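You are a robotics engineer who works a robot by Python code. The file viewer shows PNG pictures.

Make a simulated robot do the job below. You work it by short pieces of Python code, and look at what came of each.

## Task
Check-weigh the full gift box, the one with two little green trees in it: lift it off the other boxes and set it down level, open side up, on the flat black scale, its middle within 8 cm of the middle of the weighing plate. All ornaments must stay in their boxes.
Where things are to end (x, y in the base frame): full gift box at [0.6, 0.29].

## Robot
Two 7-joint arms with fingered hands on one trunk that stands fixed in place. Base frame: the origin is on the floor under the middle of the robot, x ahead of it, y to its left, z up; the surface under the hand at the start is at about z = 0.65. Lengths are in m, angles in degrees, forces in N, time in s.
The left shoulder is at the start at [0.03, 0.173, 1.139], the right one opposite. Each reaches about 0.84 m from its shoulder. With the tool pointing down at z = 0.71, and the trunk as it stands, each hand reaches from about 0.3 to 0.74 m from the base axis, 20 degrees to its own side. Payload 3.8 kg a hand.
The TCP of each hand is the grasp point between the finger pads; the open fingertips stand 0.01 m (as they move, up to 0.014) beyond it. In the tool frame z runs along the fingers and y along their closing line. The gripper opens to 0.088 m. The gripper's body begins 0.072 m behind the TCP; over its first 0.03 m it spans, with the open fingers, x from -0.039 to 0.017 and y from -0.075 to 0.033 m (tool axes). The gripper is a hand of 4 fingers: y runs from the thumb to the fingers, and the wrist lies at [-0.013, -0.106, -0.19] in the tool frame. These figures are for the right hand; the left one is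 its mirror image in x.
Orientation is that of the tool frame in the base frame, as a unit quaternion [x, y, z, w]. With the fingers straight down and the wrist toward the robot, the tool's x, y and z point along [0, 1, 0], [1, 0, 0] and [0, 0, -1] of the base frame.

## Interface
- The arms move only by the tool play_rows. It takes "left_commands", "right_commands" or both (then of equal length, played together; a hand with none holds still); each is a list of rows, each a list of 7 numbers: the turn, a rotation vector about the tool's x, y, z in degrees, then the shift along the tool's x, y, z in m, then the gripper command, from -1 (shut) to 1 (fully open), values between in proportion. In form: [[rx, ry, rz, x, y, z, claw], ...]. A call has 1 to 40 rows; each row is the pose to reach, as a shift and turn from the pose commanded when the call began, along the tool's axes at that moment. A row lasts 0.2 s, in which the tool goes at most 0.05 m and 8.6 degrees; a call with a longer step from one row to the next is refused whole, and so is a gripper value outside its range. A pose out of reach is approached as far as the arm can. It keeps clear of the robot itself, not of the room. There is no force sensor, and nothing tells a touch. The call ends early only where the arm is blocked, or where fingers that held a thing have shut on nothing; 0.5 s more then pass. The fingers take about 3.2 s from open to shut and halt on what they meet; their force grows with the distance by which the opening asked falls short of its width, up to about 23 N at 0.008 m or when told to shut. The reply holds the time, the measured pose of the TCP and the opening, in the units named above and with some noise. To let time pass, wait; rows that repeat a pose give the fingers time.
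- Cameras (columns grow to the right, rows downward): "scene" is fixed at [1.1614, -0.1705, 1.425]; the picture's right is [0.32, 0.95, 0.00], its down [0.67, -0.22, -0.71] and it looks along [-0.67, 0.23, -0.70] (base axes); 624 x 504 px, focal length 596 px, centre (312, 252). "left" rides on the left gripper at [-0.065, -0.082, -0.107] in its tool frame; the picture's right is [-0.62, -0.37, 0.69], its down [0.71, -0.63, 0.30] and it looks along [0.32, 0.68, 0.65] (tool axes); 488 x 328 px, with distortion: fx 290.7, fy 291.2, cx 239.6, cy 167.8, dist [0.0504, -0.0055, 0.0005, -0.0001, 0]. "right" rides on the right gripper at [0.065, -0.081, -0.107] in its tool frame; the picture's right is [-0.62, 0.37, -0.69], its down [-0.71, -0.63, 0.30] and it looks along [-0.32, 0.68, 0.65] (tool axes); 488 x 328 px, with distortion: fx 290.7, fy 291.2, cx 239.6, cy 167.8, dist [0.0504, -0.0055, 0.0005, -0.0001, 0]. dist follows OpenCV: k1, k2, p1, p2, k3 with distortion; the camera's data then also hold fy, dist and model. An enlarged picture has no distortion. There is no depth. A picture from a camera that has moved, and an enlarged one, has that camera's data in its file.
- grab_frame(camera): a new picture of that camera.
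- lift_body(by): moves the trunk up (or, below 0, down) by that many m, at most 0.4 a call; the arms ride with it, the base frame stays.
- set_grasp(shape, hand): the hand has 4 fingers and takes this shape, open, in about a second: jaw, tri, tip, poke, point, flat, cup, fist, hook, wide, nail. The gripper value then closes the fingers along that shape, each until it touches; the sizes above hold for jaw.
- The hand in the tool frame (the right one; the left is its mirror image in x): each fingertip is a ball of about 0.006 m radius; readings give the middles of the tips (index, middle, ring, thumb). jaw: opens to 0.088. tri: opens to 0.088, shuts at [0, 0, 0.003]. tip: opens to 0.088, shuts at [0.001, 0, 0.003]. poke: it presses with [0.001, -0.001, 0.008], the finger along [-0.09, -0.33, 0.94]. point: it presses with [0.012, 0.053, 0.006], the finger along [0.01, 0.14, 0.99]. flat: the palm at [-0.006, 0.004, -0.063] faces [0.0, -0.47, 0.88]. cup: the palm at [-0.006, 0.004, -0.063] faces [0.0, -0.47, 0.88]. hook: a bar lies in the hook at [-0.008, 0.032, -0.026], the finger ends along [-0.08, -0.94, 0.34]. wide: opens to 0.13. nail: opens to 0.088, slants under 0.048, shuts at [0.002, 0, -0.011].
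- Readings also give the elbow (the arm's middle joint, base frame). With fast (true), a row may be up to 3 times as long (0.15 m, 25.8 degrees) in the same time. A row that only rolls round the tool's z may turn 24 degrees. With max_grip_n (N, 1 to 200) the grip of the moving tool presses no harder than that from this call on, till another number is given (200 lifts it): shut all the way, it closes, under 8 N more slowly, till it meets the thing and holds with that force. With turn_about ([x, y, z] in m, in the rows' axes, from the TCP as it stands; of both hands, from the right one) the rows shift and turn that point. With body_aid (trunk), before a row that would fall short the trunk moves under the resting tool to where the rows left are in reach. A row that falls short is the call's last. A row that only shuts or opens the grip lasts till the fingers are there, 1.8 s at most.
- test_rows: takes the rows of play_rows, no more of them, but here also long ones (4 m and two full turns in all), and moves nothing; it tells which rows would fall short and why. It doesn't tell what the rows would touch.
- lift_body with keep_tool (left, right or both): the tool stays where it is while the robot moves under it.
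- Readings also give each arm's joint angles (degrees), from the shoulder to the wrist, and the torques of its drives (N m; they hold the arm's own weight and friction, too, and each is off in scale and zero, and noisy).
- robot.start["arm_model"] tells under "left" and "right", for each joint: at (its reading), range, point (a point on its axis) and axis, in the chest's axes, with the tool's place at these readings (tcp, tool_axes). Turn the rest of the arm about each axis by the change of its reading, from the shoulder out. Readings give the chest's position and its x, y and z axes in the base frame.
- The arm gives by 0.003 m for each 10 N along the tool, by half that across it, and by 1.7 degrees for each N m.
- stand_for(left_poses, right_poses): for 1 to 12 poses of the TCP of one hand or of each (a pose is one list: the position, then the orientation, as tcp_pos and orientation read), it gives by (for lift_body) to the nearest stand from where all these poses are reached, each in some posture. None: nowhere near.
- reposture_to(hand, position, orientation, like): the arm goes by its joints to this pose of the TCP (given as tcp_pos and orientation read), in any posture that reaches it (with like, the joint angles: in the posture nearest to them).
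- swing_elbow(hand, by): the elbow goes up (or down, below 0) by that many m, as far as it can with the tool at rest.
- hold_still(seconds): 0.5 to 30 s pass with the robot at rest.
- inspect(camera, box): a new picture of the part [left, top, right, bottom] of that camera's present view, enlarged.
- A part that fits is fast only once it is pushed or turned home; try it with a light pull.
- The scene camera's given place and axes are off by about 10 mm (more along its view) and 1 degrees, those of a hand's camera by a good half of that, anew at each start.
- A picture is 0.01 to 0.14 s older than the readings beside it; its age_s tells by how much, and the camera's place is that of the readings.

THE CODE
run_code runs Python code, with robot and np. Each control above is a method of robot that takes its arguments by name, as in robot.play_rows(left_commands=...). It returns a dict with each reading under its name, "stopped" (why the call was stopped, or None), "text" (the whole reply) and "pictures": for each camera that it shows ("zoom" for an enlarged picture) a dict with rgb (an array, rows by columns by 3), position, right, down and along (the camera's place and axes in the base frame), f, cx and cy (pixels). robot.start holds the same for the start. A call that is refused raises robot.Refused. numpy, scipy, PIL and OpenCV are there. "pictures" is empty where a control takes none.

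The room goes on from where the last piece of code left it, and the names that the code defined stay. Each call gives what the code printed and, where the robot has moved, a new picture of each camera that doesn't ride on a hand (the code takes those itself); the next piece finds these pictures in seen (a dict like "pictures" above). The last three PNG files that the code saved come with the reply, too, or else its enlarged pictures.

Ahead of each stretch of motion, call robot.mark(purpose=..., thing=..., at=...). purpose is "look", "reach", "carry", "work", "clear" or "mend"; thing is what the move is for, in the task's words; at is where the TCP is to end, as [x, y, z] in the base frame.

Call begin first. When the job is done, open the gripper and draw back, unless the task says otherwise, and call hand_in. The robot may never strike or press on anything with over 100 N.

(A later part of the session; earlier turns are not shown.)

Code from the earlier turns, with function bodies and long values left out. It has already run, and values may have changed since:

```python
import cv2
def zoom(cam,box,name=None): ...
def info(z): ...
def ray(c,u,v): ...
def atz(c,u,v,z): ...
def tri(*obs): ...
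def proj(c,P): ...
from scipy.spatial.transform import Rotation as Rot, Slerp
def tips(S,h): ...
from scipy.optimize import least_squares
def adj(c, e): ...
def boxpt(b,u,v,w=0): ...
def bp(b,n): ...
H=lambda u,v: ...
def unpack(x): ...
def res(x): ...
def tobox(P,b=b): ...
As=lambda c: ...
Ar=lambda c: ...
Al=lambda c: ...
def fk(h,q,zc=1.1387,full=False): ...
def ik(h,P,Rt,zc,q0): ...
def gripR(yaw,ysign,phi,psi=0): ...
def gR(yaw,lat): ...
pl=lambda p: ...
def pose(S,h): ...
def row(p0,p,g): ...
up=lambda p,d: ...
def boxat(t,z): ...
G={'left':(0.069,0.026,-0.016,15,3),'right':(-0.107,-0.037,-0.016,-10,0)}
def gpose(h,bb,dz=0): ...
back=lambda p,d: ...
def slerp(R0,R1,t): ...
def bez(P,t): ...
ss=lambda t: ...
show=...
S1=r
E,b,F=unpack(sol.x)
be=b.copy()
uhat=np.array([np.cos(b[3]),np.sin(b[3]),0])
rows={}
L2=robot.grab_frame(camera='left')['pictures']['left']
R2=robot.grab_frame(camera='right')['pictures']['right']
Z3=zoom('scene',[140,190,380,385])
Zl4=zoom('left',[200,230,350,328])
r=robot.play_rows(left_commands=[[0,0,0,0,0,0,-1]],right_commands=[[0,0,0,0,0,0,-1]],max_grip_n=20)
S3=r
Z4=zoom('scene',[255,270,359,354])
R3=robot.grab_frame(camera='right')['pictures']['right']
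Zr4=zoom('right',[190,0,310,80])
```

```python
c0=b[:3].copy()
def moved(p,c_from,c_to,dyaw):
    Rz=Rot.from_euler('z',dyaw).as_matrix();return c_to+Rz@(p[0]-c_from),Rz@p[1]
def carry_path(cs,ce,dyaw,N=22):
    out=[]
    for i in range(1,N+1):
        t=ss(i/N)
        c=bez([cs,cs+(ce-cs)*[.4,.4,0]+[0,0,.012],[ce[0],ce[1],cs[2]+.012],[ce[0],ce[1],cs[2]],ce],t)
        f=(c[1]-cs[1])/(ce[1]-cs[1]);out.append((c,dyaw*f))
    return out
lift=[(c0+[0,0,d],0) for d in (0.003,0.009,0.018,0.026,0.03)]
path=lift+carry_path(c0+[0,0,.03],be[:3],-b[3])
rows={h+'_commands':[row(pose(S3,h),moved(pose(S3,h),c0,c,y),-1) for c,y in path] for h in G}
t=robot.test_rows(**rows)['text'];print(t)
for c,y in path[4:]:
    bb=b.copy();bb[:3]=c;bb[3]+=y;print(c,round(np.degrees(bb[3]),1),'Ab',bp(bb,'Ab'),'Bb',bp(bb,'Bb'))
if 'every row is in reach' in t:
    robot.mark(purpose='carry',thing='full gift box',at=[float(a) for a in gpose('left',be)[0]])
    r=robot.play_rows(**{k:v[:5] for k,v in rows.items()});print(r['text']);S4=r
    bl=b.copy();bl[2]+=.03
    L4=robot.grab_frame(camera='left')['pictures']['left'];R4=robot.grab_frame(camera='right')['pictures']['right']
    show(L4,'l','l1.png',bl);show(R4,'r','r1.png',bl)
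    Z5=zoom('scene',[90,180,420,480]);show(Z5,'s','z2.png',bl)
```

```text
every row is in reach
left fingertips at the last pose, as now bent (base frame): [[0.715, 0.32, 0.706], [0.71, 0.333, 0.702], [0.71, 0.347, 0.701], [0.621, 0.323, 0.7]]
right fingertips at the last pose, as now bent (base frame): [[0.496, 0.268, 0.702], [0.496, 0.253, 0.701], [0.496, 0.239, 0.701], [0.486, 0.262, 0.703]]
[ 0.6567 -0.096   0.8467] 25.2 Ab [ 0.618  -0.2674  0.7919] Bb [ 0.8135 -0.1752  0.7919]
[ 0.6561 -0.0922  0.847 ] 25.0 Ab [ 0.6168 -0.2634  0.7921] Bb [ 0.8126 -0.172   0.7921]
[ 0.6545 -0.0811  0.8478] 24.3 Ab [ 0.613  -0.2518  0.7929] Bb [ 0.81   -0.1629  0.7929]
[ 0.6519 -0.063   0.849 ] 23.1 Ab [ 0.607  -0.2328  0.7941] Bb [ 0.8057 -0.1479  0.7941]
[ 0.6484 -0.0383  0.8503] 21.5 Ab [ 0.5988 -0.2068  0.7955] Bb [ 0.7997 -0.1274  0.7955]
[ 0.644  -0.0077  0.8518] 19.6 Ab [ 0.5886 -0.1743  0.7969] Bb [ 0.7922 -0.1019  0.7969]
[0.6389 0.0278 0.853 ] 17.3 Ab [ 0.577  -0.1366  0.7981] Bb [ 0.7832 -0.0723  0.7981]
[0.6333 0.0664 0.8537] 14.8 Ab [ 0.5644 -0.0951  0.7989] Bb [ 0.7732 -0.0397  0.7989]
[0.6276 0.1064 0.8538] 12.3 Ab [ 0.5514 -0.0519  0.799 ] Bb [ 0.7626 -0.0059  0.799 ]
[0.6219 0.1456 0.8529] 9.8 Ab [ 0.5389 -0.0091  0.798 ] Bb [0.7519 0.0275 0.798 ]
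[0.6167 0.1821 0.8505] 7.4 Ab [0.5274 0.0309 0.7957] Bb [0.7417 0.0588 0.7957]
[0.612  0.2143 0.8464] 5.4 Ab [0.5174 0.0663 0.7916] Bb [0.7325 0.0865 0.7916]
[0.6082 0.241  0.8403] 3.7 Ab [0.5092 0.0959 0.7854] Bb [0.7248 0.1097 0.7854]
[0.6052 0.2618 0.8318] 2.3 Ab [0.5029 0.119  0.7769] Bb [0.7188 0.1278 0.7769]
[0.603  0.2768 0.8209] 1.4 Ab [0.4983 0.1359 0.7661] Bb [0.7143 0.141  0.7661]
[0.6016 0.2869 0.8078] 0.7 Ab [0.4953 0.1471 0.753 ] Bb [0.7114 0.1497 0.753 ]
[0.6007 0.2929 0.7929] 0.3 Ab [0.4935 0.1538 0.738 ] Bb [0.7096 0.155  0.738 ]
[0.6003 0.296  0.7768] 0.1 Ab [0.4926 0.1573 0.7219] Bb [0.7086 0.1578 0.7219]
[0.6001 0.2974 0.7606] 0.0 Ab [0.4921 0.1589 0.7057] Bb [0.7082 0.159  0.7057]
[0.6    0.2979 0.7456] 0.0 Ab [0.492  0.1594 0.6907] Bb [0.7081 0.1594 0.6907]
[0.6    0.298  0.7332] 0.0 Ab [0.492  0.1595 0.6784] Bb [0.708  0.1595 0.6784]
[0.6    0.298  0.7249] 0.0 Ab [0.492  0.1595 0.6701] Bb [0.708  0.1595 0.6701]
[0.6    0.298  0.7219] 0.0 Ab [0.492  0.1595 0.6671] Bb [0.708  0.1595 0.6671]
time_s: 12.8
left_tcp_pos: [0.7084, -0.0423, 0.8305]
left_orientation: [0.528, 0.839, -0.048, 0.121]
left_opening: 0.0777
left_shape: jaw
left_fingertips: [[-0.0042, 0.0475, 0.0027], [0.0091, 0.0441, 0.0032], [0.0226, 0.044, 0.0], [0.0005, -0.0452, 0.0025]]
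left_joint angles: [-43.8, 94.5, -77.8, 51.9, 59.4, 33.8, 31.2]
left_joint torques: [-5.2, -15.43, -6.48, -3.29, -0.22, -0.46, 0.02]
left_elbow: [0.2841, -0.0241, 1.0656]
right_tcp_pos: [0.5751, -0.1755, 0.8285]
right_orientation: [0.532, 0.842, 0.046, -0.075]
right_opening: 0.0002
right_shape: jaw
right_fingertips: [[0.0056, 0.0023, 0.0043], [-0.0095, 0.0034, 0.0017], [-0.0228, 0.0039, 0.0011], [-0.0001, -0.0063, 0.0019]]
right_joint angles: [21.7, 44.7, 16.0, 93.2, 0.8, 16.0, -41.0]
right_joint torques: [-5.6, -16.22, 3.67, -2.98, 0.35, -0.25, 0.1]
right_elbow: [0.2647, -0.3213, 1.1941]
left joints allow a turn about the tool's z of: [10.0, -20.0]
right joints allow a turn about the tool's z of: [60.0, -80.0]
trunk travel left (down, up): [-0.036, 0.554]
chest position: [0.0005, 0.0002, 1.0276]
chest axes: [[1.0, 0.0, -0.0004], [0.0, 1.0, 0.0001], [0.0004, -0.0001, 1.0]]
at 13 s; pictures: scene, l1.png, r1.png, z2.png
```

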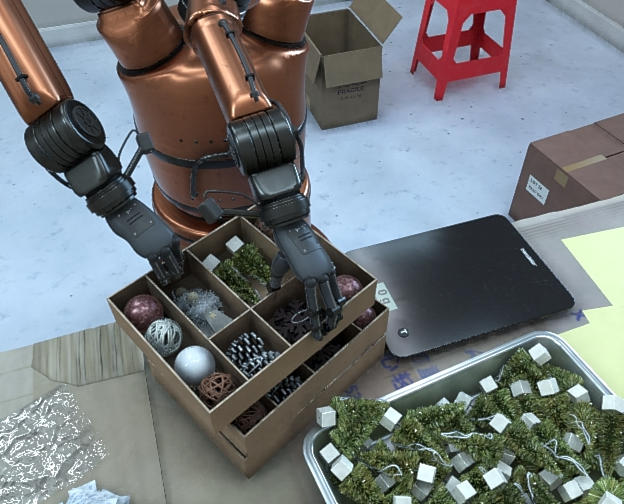

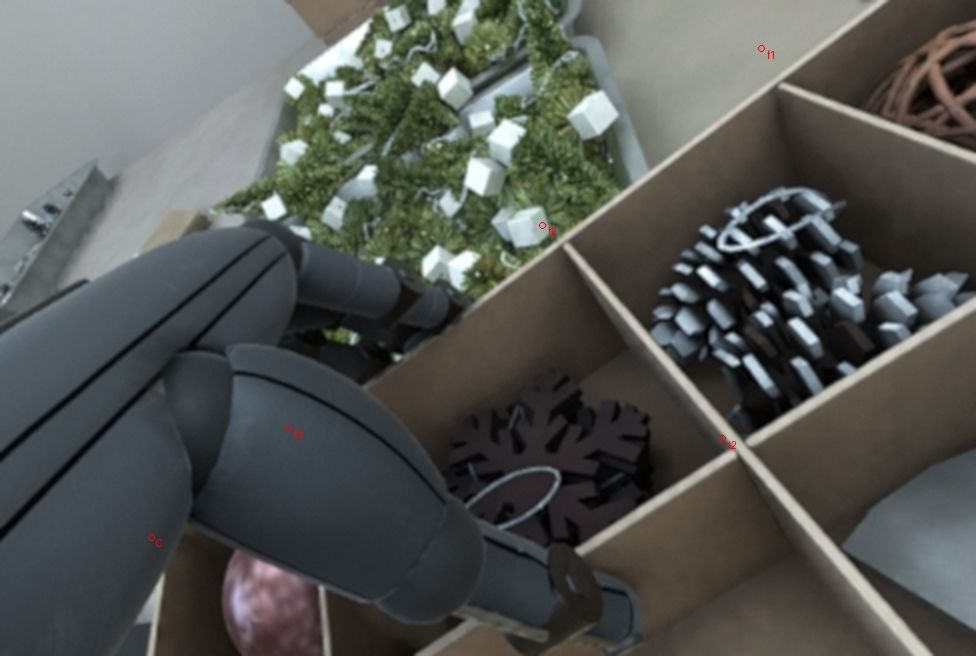

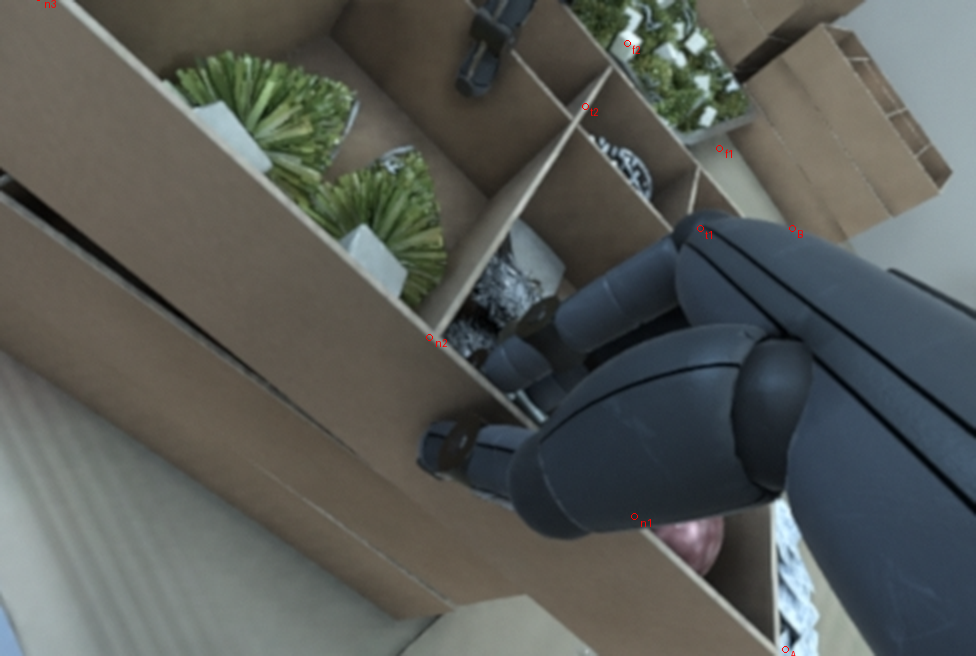

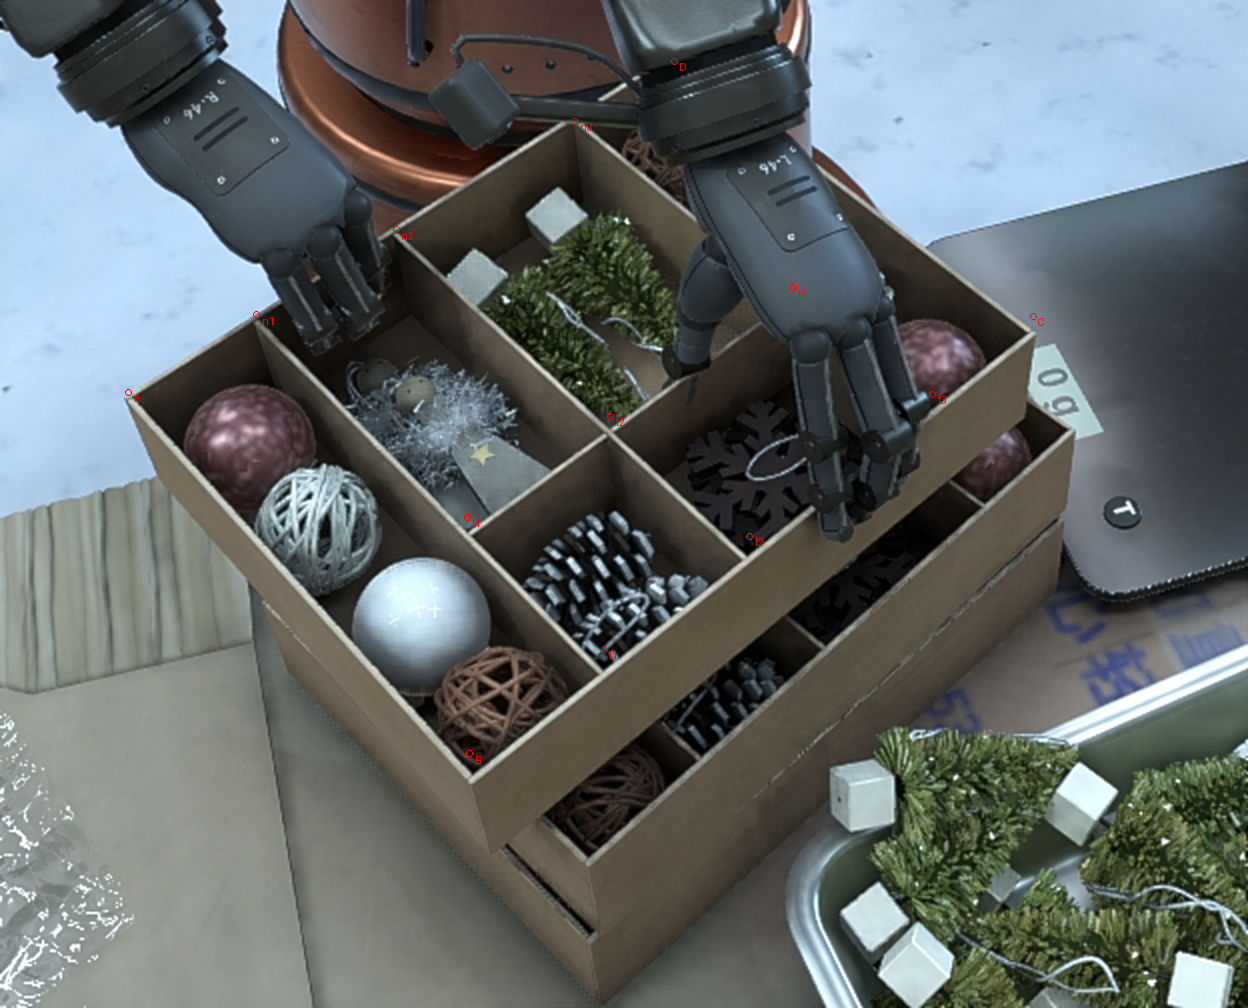

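```python
L5=robot.grab_frame(camera='left')['pictures']['left'];R5=robot.grab_frame(camera='right')['pictures']['right']
Z6=zoom('scene',[90,180,420,480])
def track(c0,c1,pts,win=21):
    g=lambda c:cv2.cvtColor(c['rgb'],cv2.COLOR_RGB2GRAY)
    p,st,e=cv2.calcOpticalFlowPyrLK(g(c0),g(c1),np.float32(pts).reshape(-1,1,2),None,winSize=(win,win),maxLevel=2);return p.reshape(-1,2)
pL=np.array([H(779,86),H(565,243),H(741,447)]);print(track(L4,L5,pL)-pL)
pS=np.array([H(128,398),H(472,777),H(1033,334),H(607,434)]);print(track(Z5,Z6,pS)-pS)
bz=b.copy();bz[:4]=0
def fitbox(ob,x0):
    def f(x):
        Rb=Rot.from_euler('xyz',x[3:]).as_matrix()
        return np.concatenate([(proj(adj(c,E[k]),x[:3]+Rb@bp(bz,n))-uv)/c['f']/(0.001 if k=='s' else 0.005) for k,c,uv,n in ob])
    s=least_squares(f,x0);return s.x,s.cost
ob=[('s',Z5,p,n) for p,n in zip(pS,['A','B','C','t2'])]+[('s',Z5,H(575,121),'n3'),('s',Z5,H(748,556),'f2')]+[('l',L4,p,n) for p,n in zip(pL,['f1','f2','t2'])]+[('r',R4,H(435,337),'n2'),('r',R4,H(576,122),'t2'),('r',R4,H(613,66),'f2'),('r',R4,H(697,163),'f1')]
X,c=fitbox(ob,np.r_[bl[:3],0,0,b[3]]);print(X[:3],np.degrees(X[3:]),c)
Rb=Rot.from_euler('xyz',X[3:]).as_matrix()
for h in G: print(h,(tips(S4,h)-X[:3])@Rb)
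Z4=zoom('scene',[255,262,359,346]);show(Z4,'s','z4.png')
Zr4=zoom('right',[190,0,310,80]);show(Zr4,'r','zr4.png')
```

```text
[[-0.0166 -0.0159]
 [-0.0118  0.0011]
 [ 0.0047  0.001 ]]
[[-0.001  -0.0001]
 [-0.0025 -0.001 ]
 [ 0.002   0.0002]
 [-0.0009 -0.0012]]
[ 0.6579 -0.0971  0.8414] [ 1.1856  2.9617 25.0372] 6.645858817387135
left [[ 0.1169  0.0242 -0.0047]
 [ 0.1137  0.0368 -0.0091]
 [ 0.1134  0.0506 -0.0098]
 [ 0.0247  0.027  -0.0149]]
right [[-0.105  -0.0302 -0.021 ]
 [-0.1038 -0.0455 -0.0207]
 [-0.1031 -0.0587 -0.0222]
 [-0.1136 -0.0363 -0.0199]]
at 13 s; pictures: z4.png, zr4.png
```

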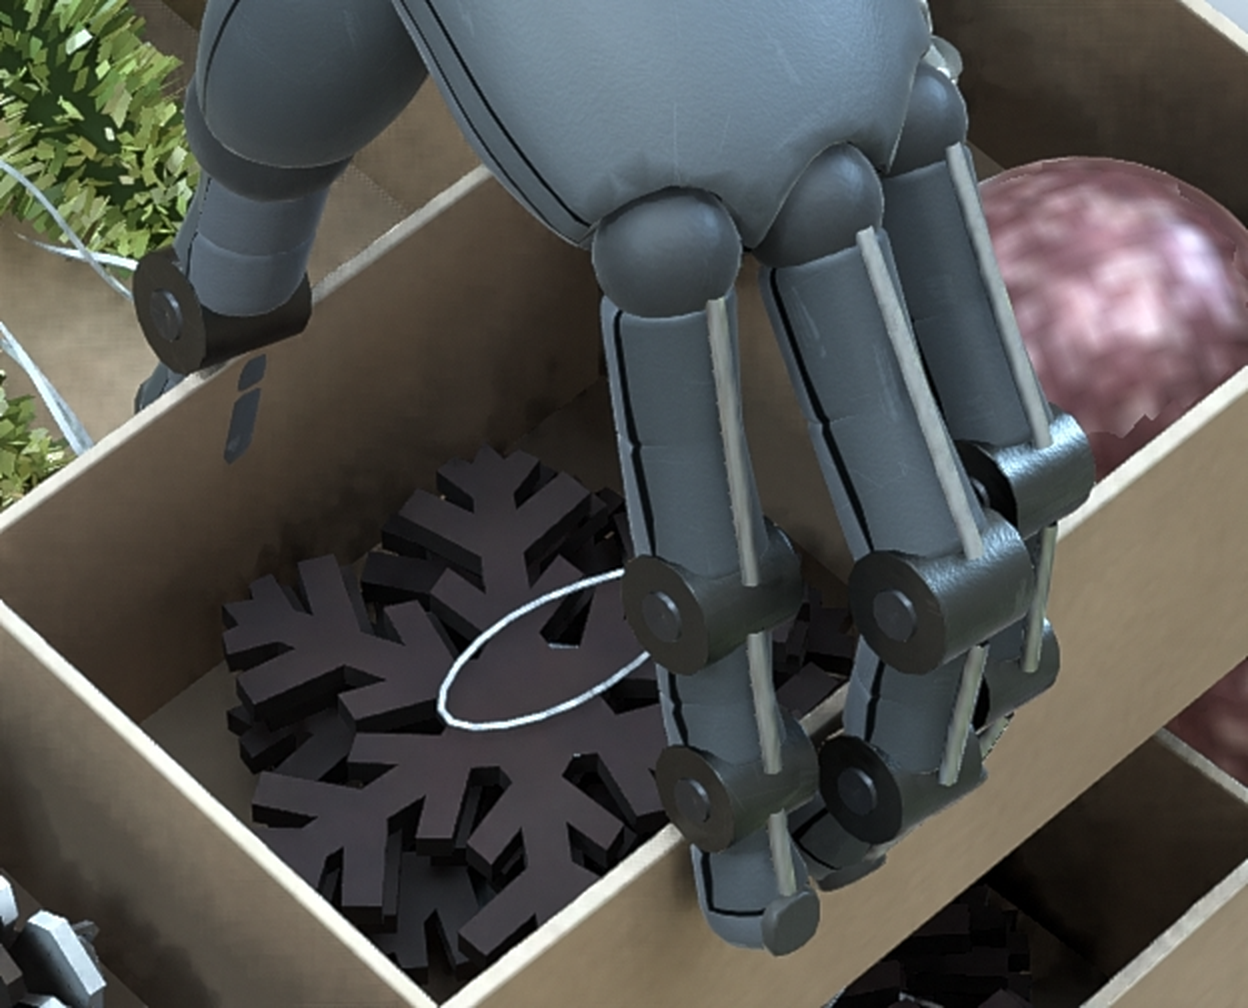

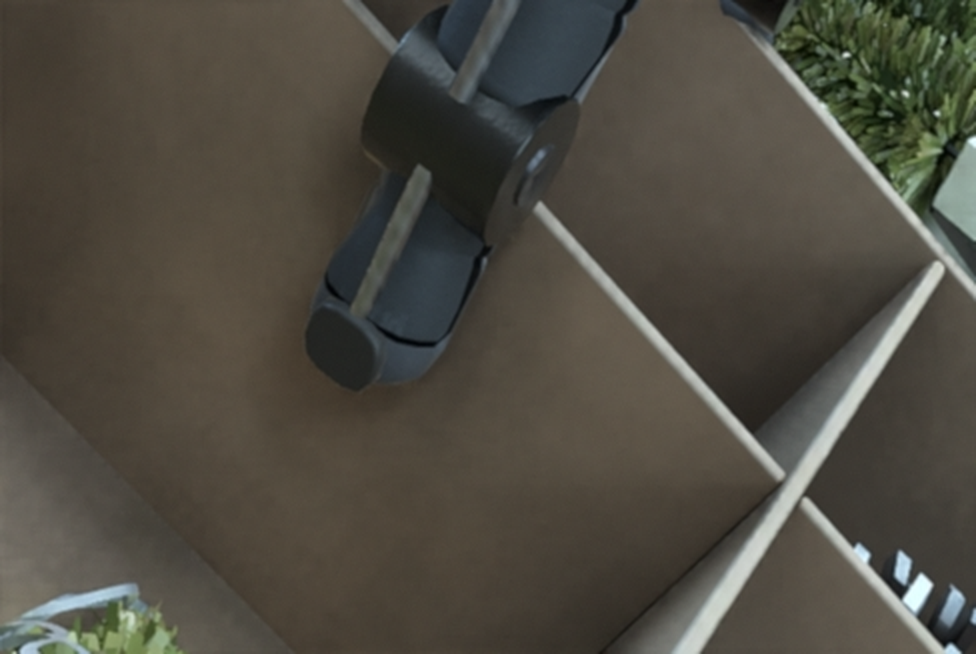

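```python
import time
time.sleep(1.0)
g=robot.grab_frame(camera='left');L6=g['pictures']['left'];print(g.get('time_s'))
Z7=zoom('scene',[90,180,420,480])
print(track(L4,L6,pL)-pL);print(track(Z5,Z7,pS)-pS)
show(L6,'l','l1.png',sc=1)
```

```text
None
[[ 0.0186  0.0344]
 [ 0.0107  0.0065]
 [ 0.0014 -0.0018]]
[[-0.0006  0.0004]
 [-0.0015 -0.0003]
 [ 0.0034  0.0011]
 [ 0.0001  0.0007]]
at 13 s; pictures: l1.png
```

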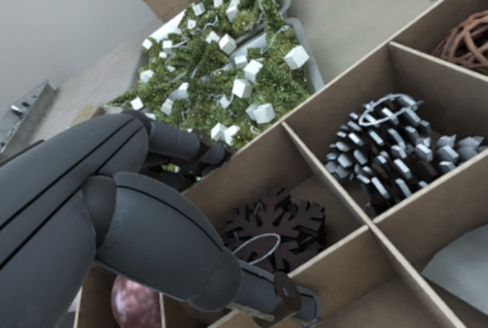

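```python
r=robot.hold_still(seconds=1.0);S5=r;print(r['time_s'],r['left_tcp_pos'],r['right_tcp_pos'],r['left_opening'],r['left_fingertips'])
L6=robot.grab_frame(camera='left')['pictures']['left']
Z7=zoom('scene',[90,180,420,480])
print(track(L4,L6,pL)-pL);print(track(Z5,Z7,pS)-pS)
show(L6,'l','l1.png',sc=1)
```

```text
13.8 [0.7085, -0.0423, 0.8301] [0.5752, -0.1755, 0.8283] 0.0777 [[-0.0042, 0.0475, 0.0027], [0.0091, 0.0441, 0.0032], [0.0226, 0.044, 0.0], [0.0005, -0.0452, 0.0025]]
[[-0.0158 -0.3932]
 [-0.0754 -0.1393]
 [-0.0172 -0.1312]]
[[ 0.156  -0.2436]
 [-0.1028 -0.1649]
 [ 0.0756  0.3633]
 [ 0.0657  0.0469]]
at 14 s; pictures: scene, l1.png
```

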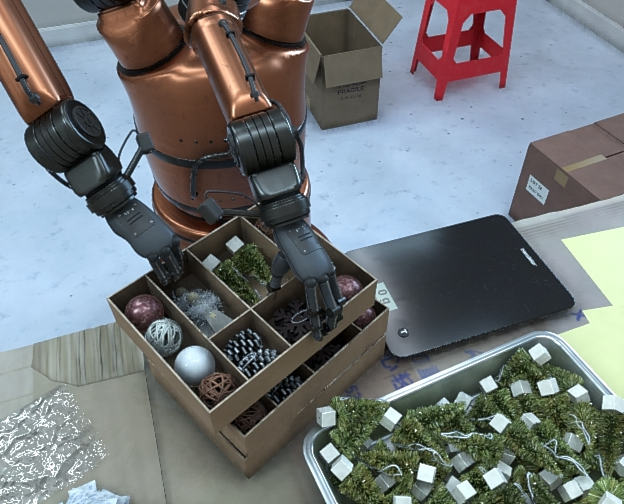

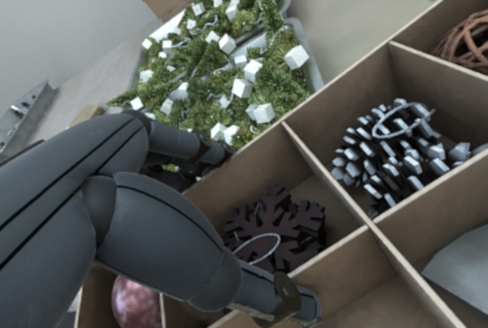

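```python
def rel(p,c,R): return R.T@(p[0]-c),R.T@p[1]
HB={h:rel(pose(S5,h),X[:3],Rb) for h in G}
ce=be[:3]+[0,0,0.014];N=30
pp=carry_path(X[:3],ce,-X[5],N)
rows={h+'_commands':[] for h in G}
for i,(c,y) in enumerate(pp):
    k=1-ss(min(1,(i+1)/10));c=c+np.array([0,0,0.006])*(1-k)*(1-ss(max(0,(i+1-18)/12)))
    Ri=Rot.from_euler('xyz',[X[3]*k,X[4]*k,X[5]+y]).as_matrix()
    for h in G: rows[h+'_commands'].append(row(pose(S5,h),(c+Ri@HB[h][0],Ri@HB[h][1]),-1))
t=robot.test_rows(**rows)['text'];print(t)
if 'every row is in reach' in t:
    robot.mark(purpose='carry',thing='full gift box',at=[float(a) for a in be[:3]+HB['left'][0]])
    r=robot.play_rows(**rows);print(r['text']);S6=r
    bl=be.copy();bl[:3]=ce
    L7=robot.grab_frame(camera='left')['pictures']['left'];R7=robot.grab_frame(camera='right')['pictures']['right']
    show(L7,'l','l1.png',bl);show(R7,'r','r1.png',bl)
    Z8=zoom('scene',[320,150,610,390]);show(Z8,'s','z2.png',bl)
```

```text
every row is in reach
left fingertips at the last pose, as now bent (base frame): [[0.716, 0.322, 0.732], [0.713, 0.335, 0.728], [0.713, 0.349, 0.727], [0.624, 0.325, 0.723]]
right fingertips at the last pose, as now bent (base frame): [[0.497, 0.267, 0.716], [0.498, 0.254, 0.715], [0.498, 0.239, 0.715], [0.488, 0.262, 0.716]]
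time_s: 21.1
left_tcp_pos: [0.6687, 0.327, 0.7282]
left_orientation: [0.697, 0.702, -0.06, 0.134]
left_opening: 0.0787
left_shape: jaw
left_fingertips: [[-0.0043, 0.0469, 0.0023], [0.0108, 0.043, 0.0044], [0.0248, 0.0447, 0.0008], [0.0005, -0.0452, 0.0025]]
left_joint angles: [36.9, 68.5, 23.7, 60.2, -4.1, 14.3, -34.1]
left_joint torques: [-5.66, -15.73, 5.3, -4.0, 0.28, -0.14, 0.09]
left_elbow: [0.2887, 0.3691, 1.0532]
right_tcp_pos: [0.4937, 0.2621, 0.7176]
right_orientation: [0.7, 0.709, 0.071, -0.036]
right_opening: 0.0002
right_shape: jaw
right_fingertips: [[0.0039, 0.003, 0.0025], [-0.0091, 0.0038, 0.0036], [-0.0232, 0.0038, 0.0004], [-0.0001, -0.0063, 0.0019]]
right_joint angles: [-72.7, 97.7, -49.5, 72.8, 44.5, 11.4, 31.2]
right_joint torques: [-3.32, -18.57, -3.5, -2.3, 0.2, -0.65, 0.09]
right_elbow: [0.1497, 0.1245, 1.0687]
left joints allow a turn about the tool's z of: [30.0, 0.0]
right joints allow a turn about the tool's z of: [0.0, -110.0]
trunk travel left (down, up): [-0.036, 0.554]
chest position: [0.0009, 0.0001, 1.0297]
chest axes: [[1.0, 0.0, -0.0004], [0.0, 1.0, -0.0003], [0.0004, 0.0003, 1.0]]
at 21 s; pictures: scene, l1.png, r1.png, z2.png
```

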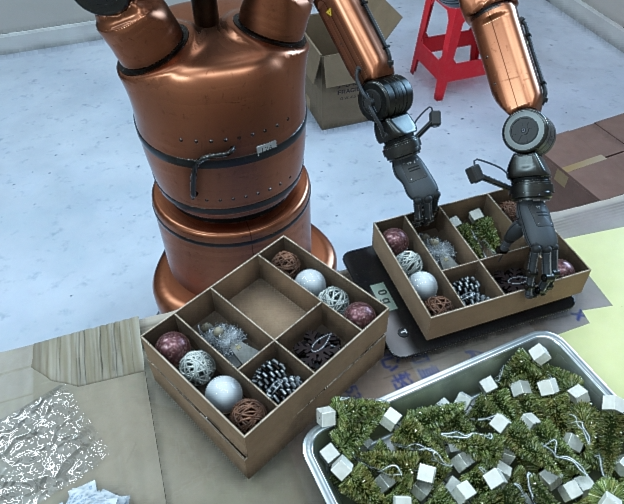

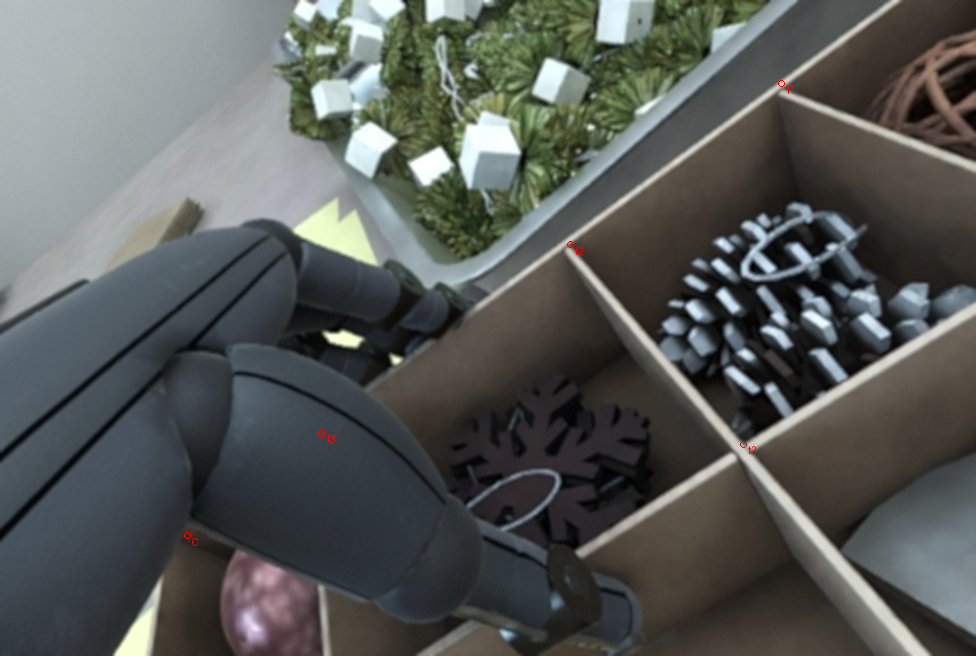

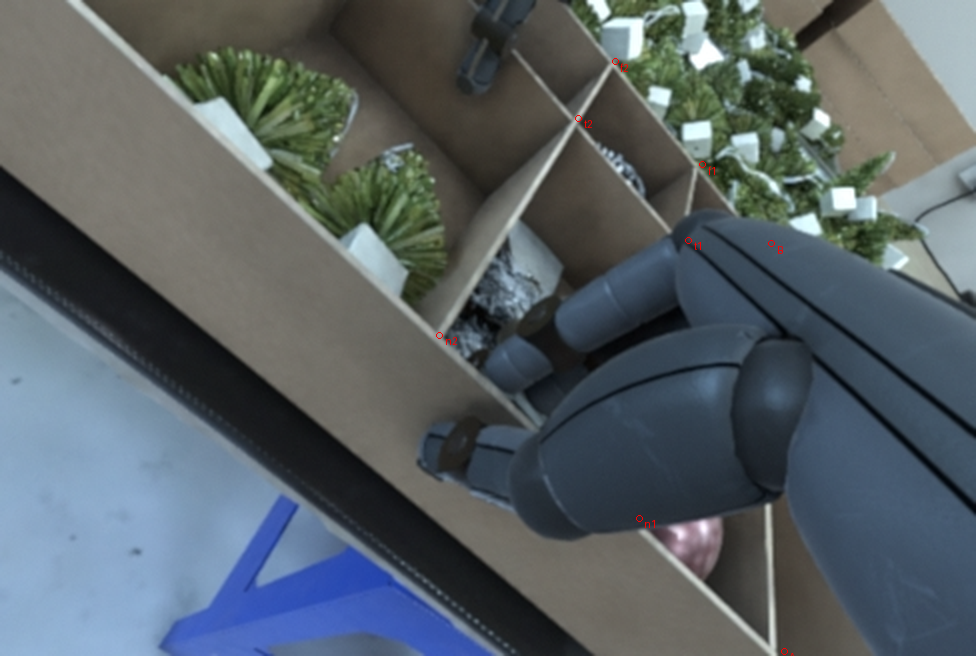

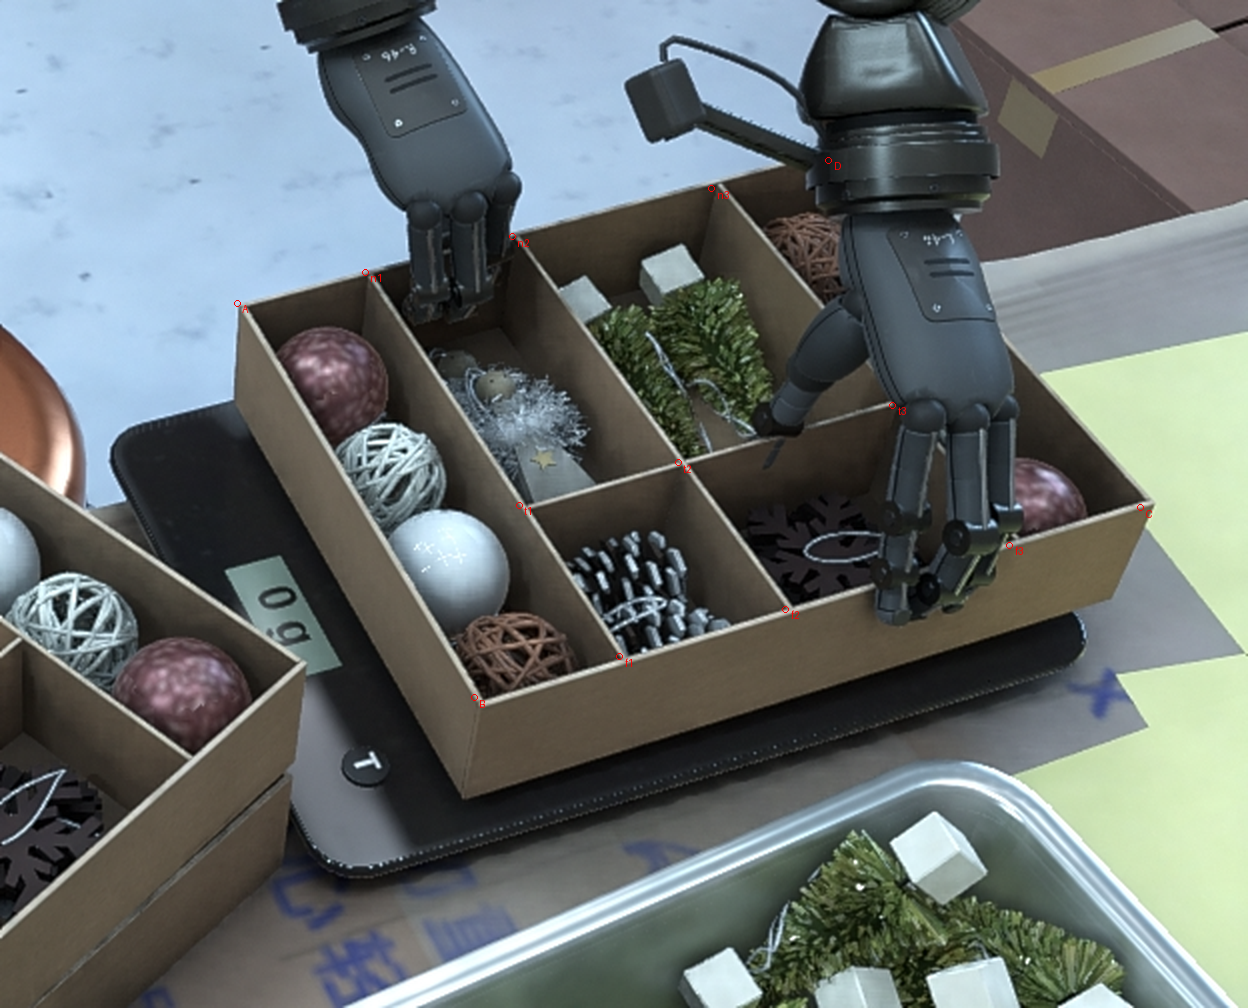

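```python
rows={h+'_commands':[row(pose(S6,h),up(pose(S6,h),-d),-1) for d in (0.003,0.007,0.011,0.0135,0.015)] for h in G}
t=robot.test_rows(**rows)['text'];print(t)
if 'every row is in reach' in t:
    robot.mark(purpose='carry',thing='full gift box',at=[float(a) for a in be[:3]+HB['left'][0]])
    r=robot.play_rows(**rows);print(r['text']);S7=r
    R8=robot.grab_frame(camera='right')['pictures']['right'];show(R8,'r','r1.png',be)
    Z9=zoom('scene',[320,150,610,390]);show(Z9,'s','z2.png',be)
```

```text
every row is in reach
left fingertips at the last pose, as now bent (base frame): [[0.716, 0.323, 0.717], [0.712, 0.336, 0.712], [0.713, 0.35, 0.711], [0.624, 0.325, 0.708]]
right fingertips at the last pose, as now bent (base frame): [[0.497, 0.267, 0.701], [0.498, 0.254, 0.699], [0.498, 0.239, 0.7], [0.488, 0.262, 0.701]]
time_s: 22.8
left_tcp_pos: [0.6685, 0.3265, 0.7141]
left_orientation: [0.697, 0.702, -0.06, 0.136]
left_opening: 0.0786
left_shape: jaw
left_fingertips: [[-0.0043, 0.0479, 0.0031], [0.0088, 0.0428, 0.0036], [0.0248, 0.0447, 0.0008], [0.0005, -0.0452, 0.0025]]
left_joint angles: [38.4, 71.0, 26.5, 58.7, -10.0, 14.2, -31.1]
left_joint torques: [-5.63, -13.59, 3.63, -3.24, 0.01, -0.2, 0.06]
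left_elbow: [0.289, 0.3714, 1.0362]
right_tcp_pos: [0.492, 0.2625, 0.7049]
right_orientation: [0.701, 0.709, 0.072, -0.035]
right_opening: 0.0002
right_shape: jaw
right_fingertips: [[0.0038, 0.0027, 0.0029], [-0.0091, 0.0038, 0.0036], [-0.0232, 0.0038, 0.0004], [0.0015, -0.0064, 0.0021]]
right_joint angles: [-72.2, 99.4, -49.4, 71.6, 44.9, 10.8, 31.8]
right_joint torques: [-2.57, -16.57, -3.0, -1.85, 0.09, -0.32, 0.11]
right_elbow: [0.1529, 0.1271, 1.0583]
left joints allow a turn about the tool's z of: [30.0, 0.0]
right joints allow a turn about the tool's z of: [0.0, -110.0]
trunk travel left (down, up): [-0.036, 0.554]
chest position: [0.0004, 0.0009, 1.0282]
chest axes: [[1.0, 0.0, 0.0001], [0.0, 1.0, -0.0001], [-0.0001, 0.0001, 1.0]]
at 23 s; pictures: scene, r1.png, z2.png
```

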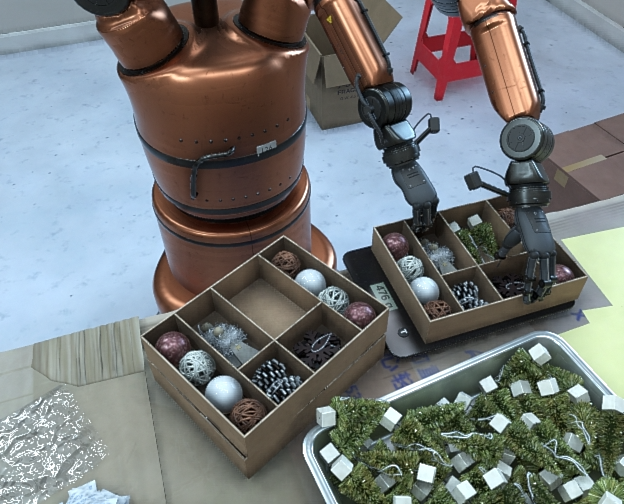

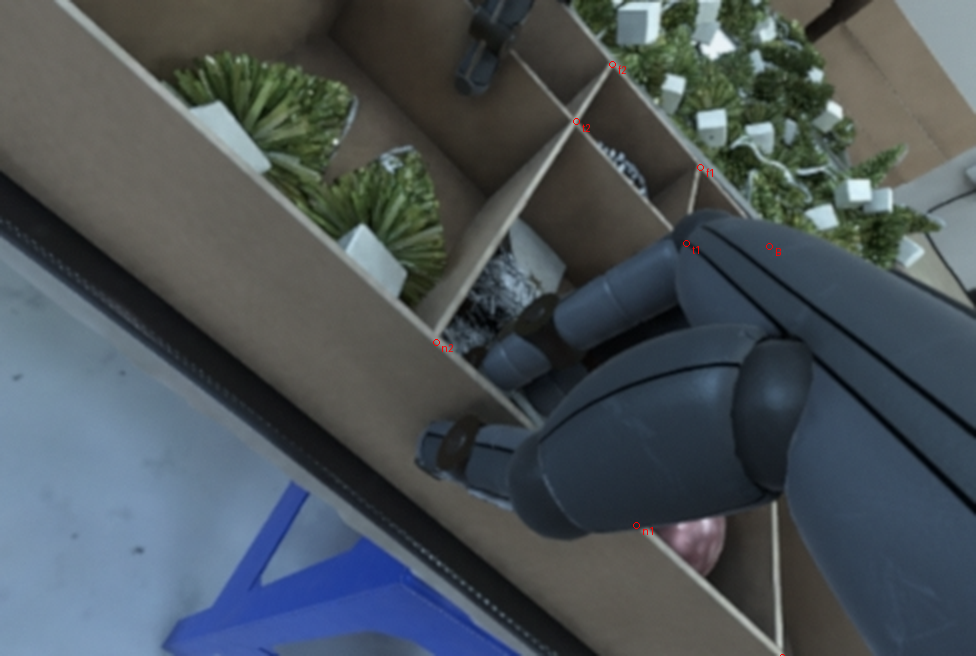

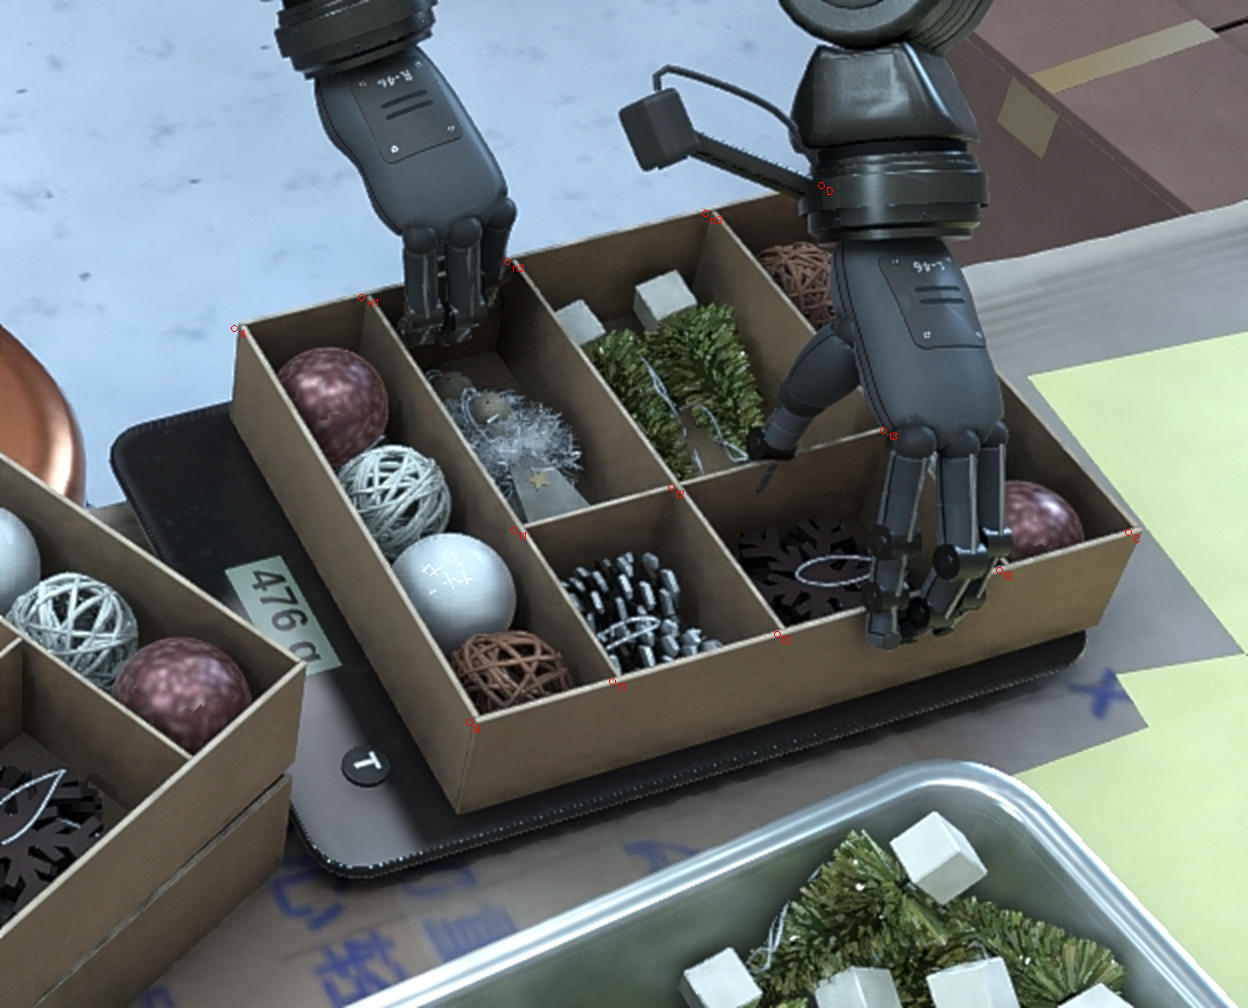

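```python
gop={'left':1,'right':-0.5};endp={'left':np.array([0.56,0.37,0.89]),'right':np.array([0.44,0.08,0.89])}
rows={};N=13
for h in G:
    p0=pose(S7,h);ctrl=[p0[0],p0[0]+[0,0,.08],p0[0]+[0,0,.17],endp[h]]
    rows[h+'_commands']=[[0,0,0,0,0,0,gop[h]]]+[row(p0,(bez(ctrl,ss(i/N)),p0[1]),gop[h]) for i in range(1,N+1)]
t=robot.test_rows(**rows)['text'];print(t)
if 'every row is in reach' in t:
    robot.mark(purpose='clear',thing='full gift box',at=[float(a) for a in endp['left']])
    r=robot.play_rows(**rows);print(r['text']);S8=r
    L9=robot.grab_frame(camera='left')['pictures']['left'];show(L9,'l','l1.png',be)
    Z10=zoom('scene',[320,170,610,400]);show(Z10,'s','z2.png',be)
    Z11=zoom('scene',[100,195,410,485]);show(Z11,'s','z1.png',sc=1)
```

```text
every row is in reach
left fingertips at the last pose, as now bent (base frame): [[0.609, 0.365, 0.894], [0.604, 0.378, 0.889], [0.605, 0.393, 0.888], [0.516, 0.368, 0.884]]
right fingertips at the last pose, as now bent (base frame): [[0.445, 0.085, 0.886], [0.446, 0.071, 0.884], [0.446, 0.057, 0.885], [0.436, 0.081, 0.886]]
time_s: 26.9
left_tcp_pos: [0.5616, 0.3677, 0.8893]
left_orientation: [0.697, 0.702, -0.06, 0.134]
left_opening: 0.082
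left_shape: jaw
left_fingertips: [[-0.0046, 0.0464, 0.0029], [0.0097, 0.05, 0.0029], [0.0231, 0.0495, 0.0002], [-0.0001, -0.0492, 0.0011]]
left_joint angles: [53.5, 36.4, 34.3, 92.4, -3.7, 16.5, -30.6]
left_joint torques: [-3.48, -13.36, 5.81, -3.94, 0.3, -0.3, 0.03]
left_elbow: [0.1745, 0.409, 1.2001]
right_tcp_pos: [0.4434, 0.0782, 0.8888]
right_orientation: [0.702, 0.708, 0.071, -0.034]
right_opening: 0.0226
right_shape: jaw
right_fingertips: [[0.0049, 0.017, 0.003], [-0.0097, 0.017, 0.003], [-0.0228, 0.0178, -0.0003], [0.0006, -0.0179, 0.0022]]
right_joint angles: [-71.4, 48.3, -44.1, 121.4, 29.6, -5.4, 10.6]
right_joint torques: [-3.42, -9.67, -1.39, -3.0, 0.24, -0.37, 0.08]
right_elbow: [0.1354, -0.0198, 1.2904]
left joints allow a turn about the tool's z of: [80.0, -140.0]
right joints allow a turn about the tool's z of: [20.0, -240.0]
trunk travel left (down, up): [-0.036, 0.554]
chest position: [0.0007, 0.0009, 1.0281]
chest axes: [[1.0, 0.0, -0.0003], [0.0, 1.0, -0.0001], [0.0003, 0.0001, 1.0]]
at 27 s; pictures: scene, l1.png, z2.png, z1.png
```

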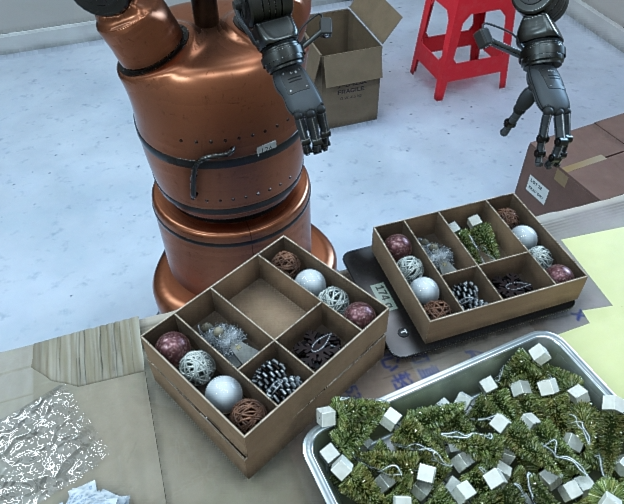

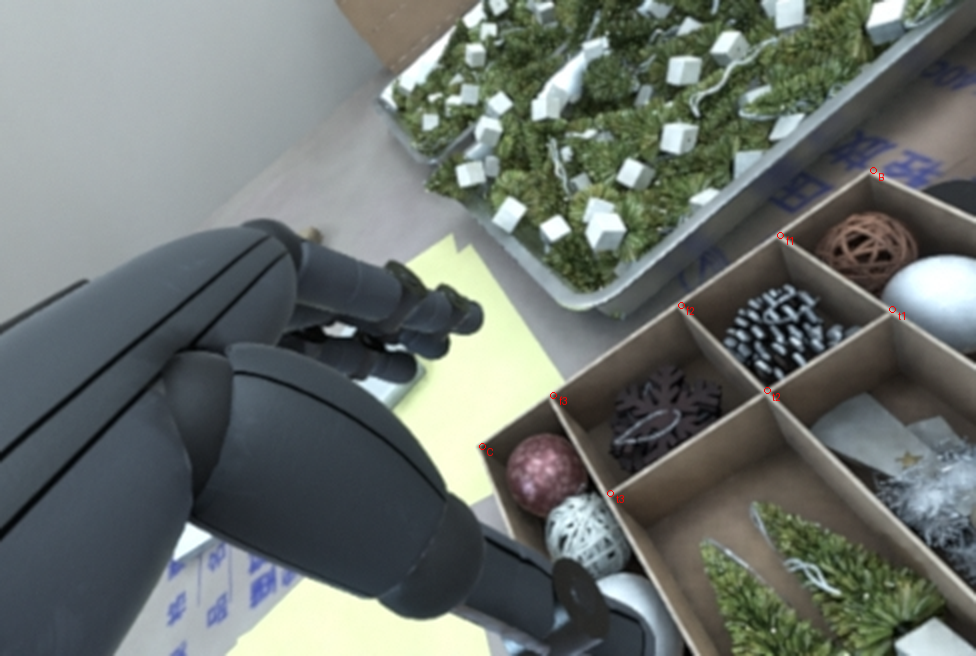

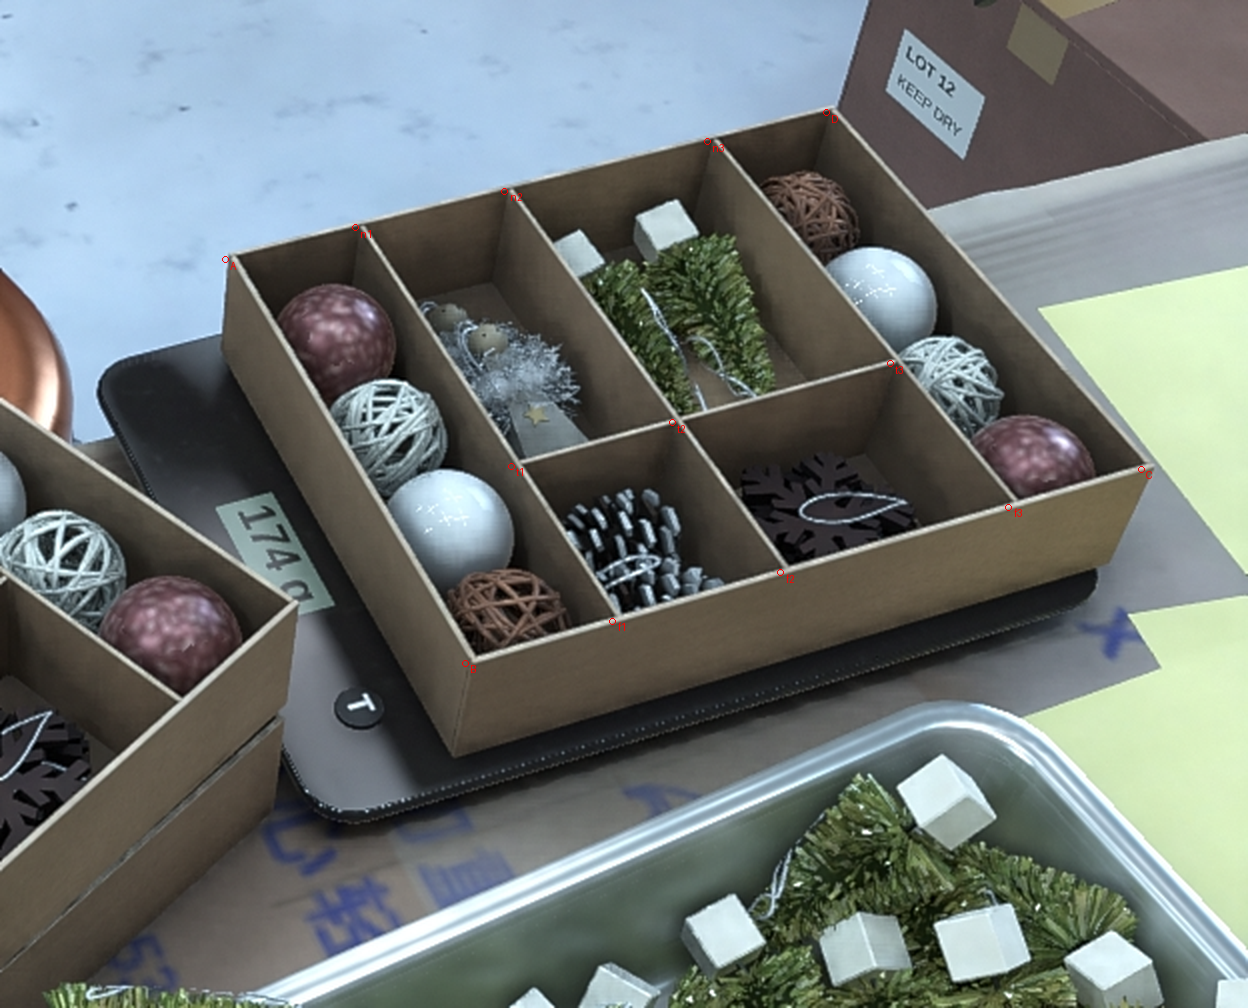

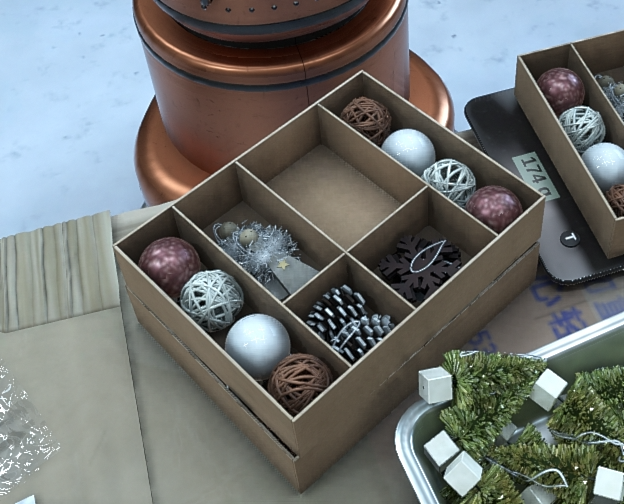

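Request:
hand_in()

```text
Handed in.
```

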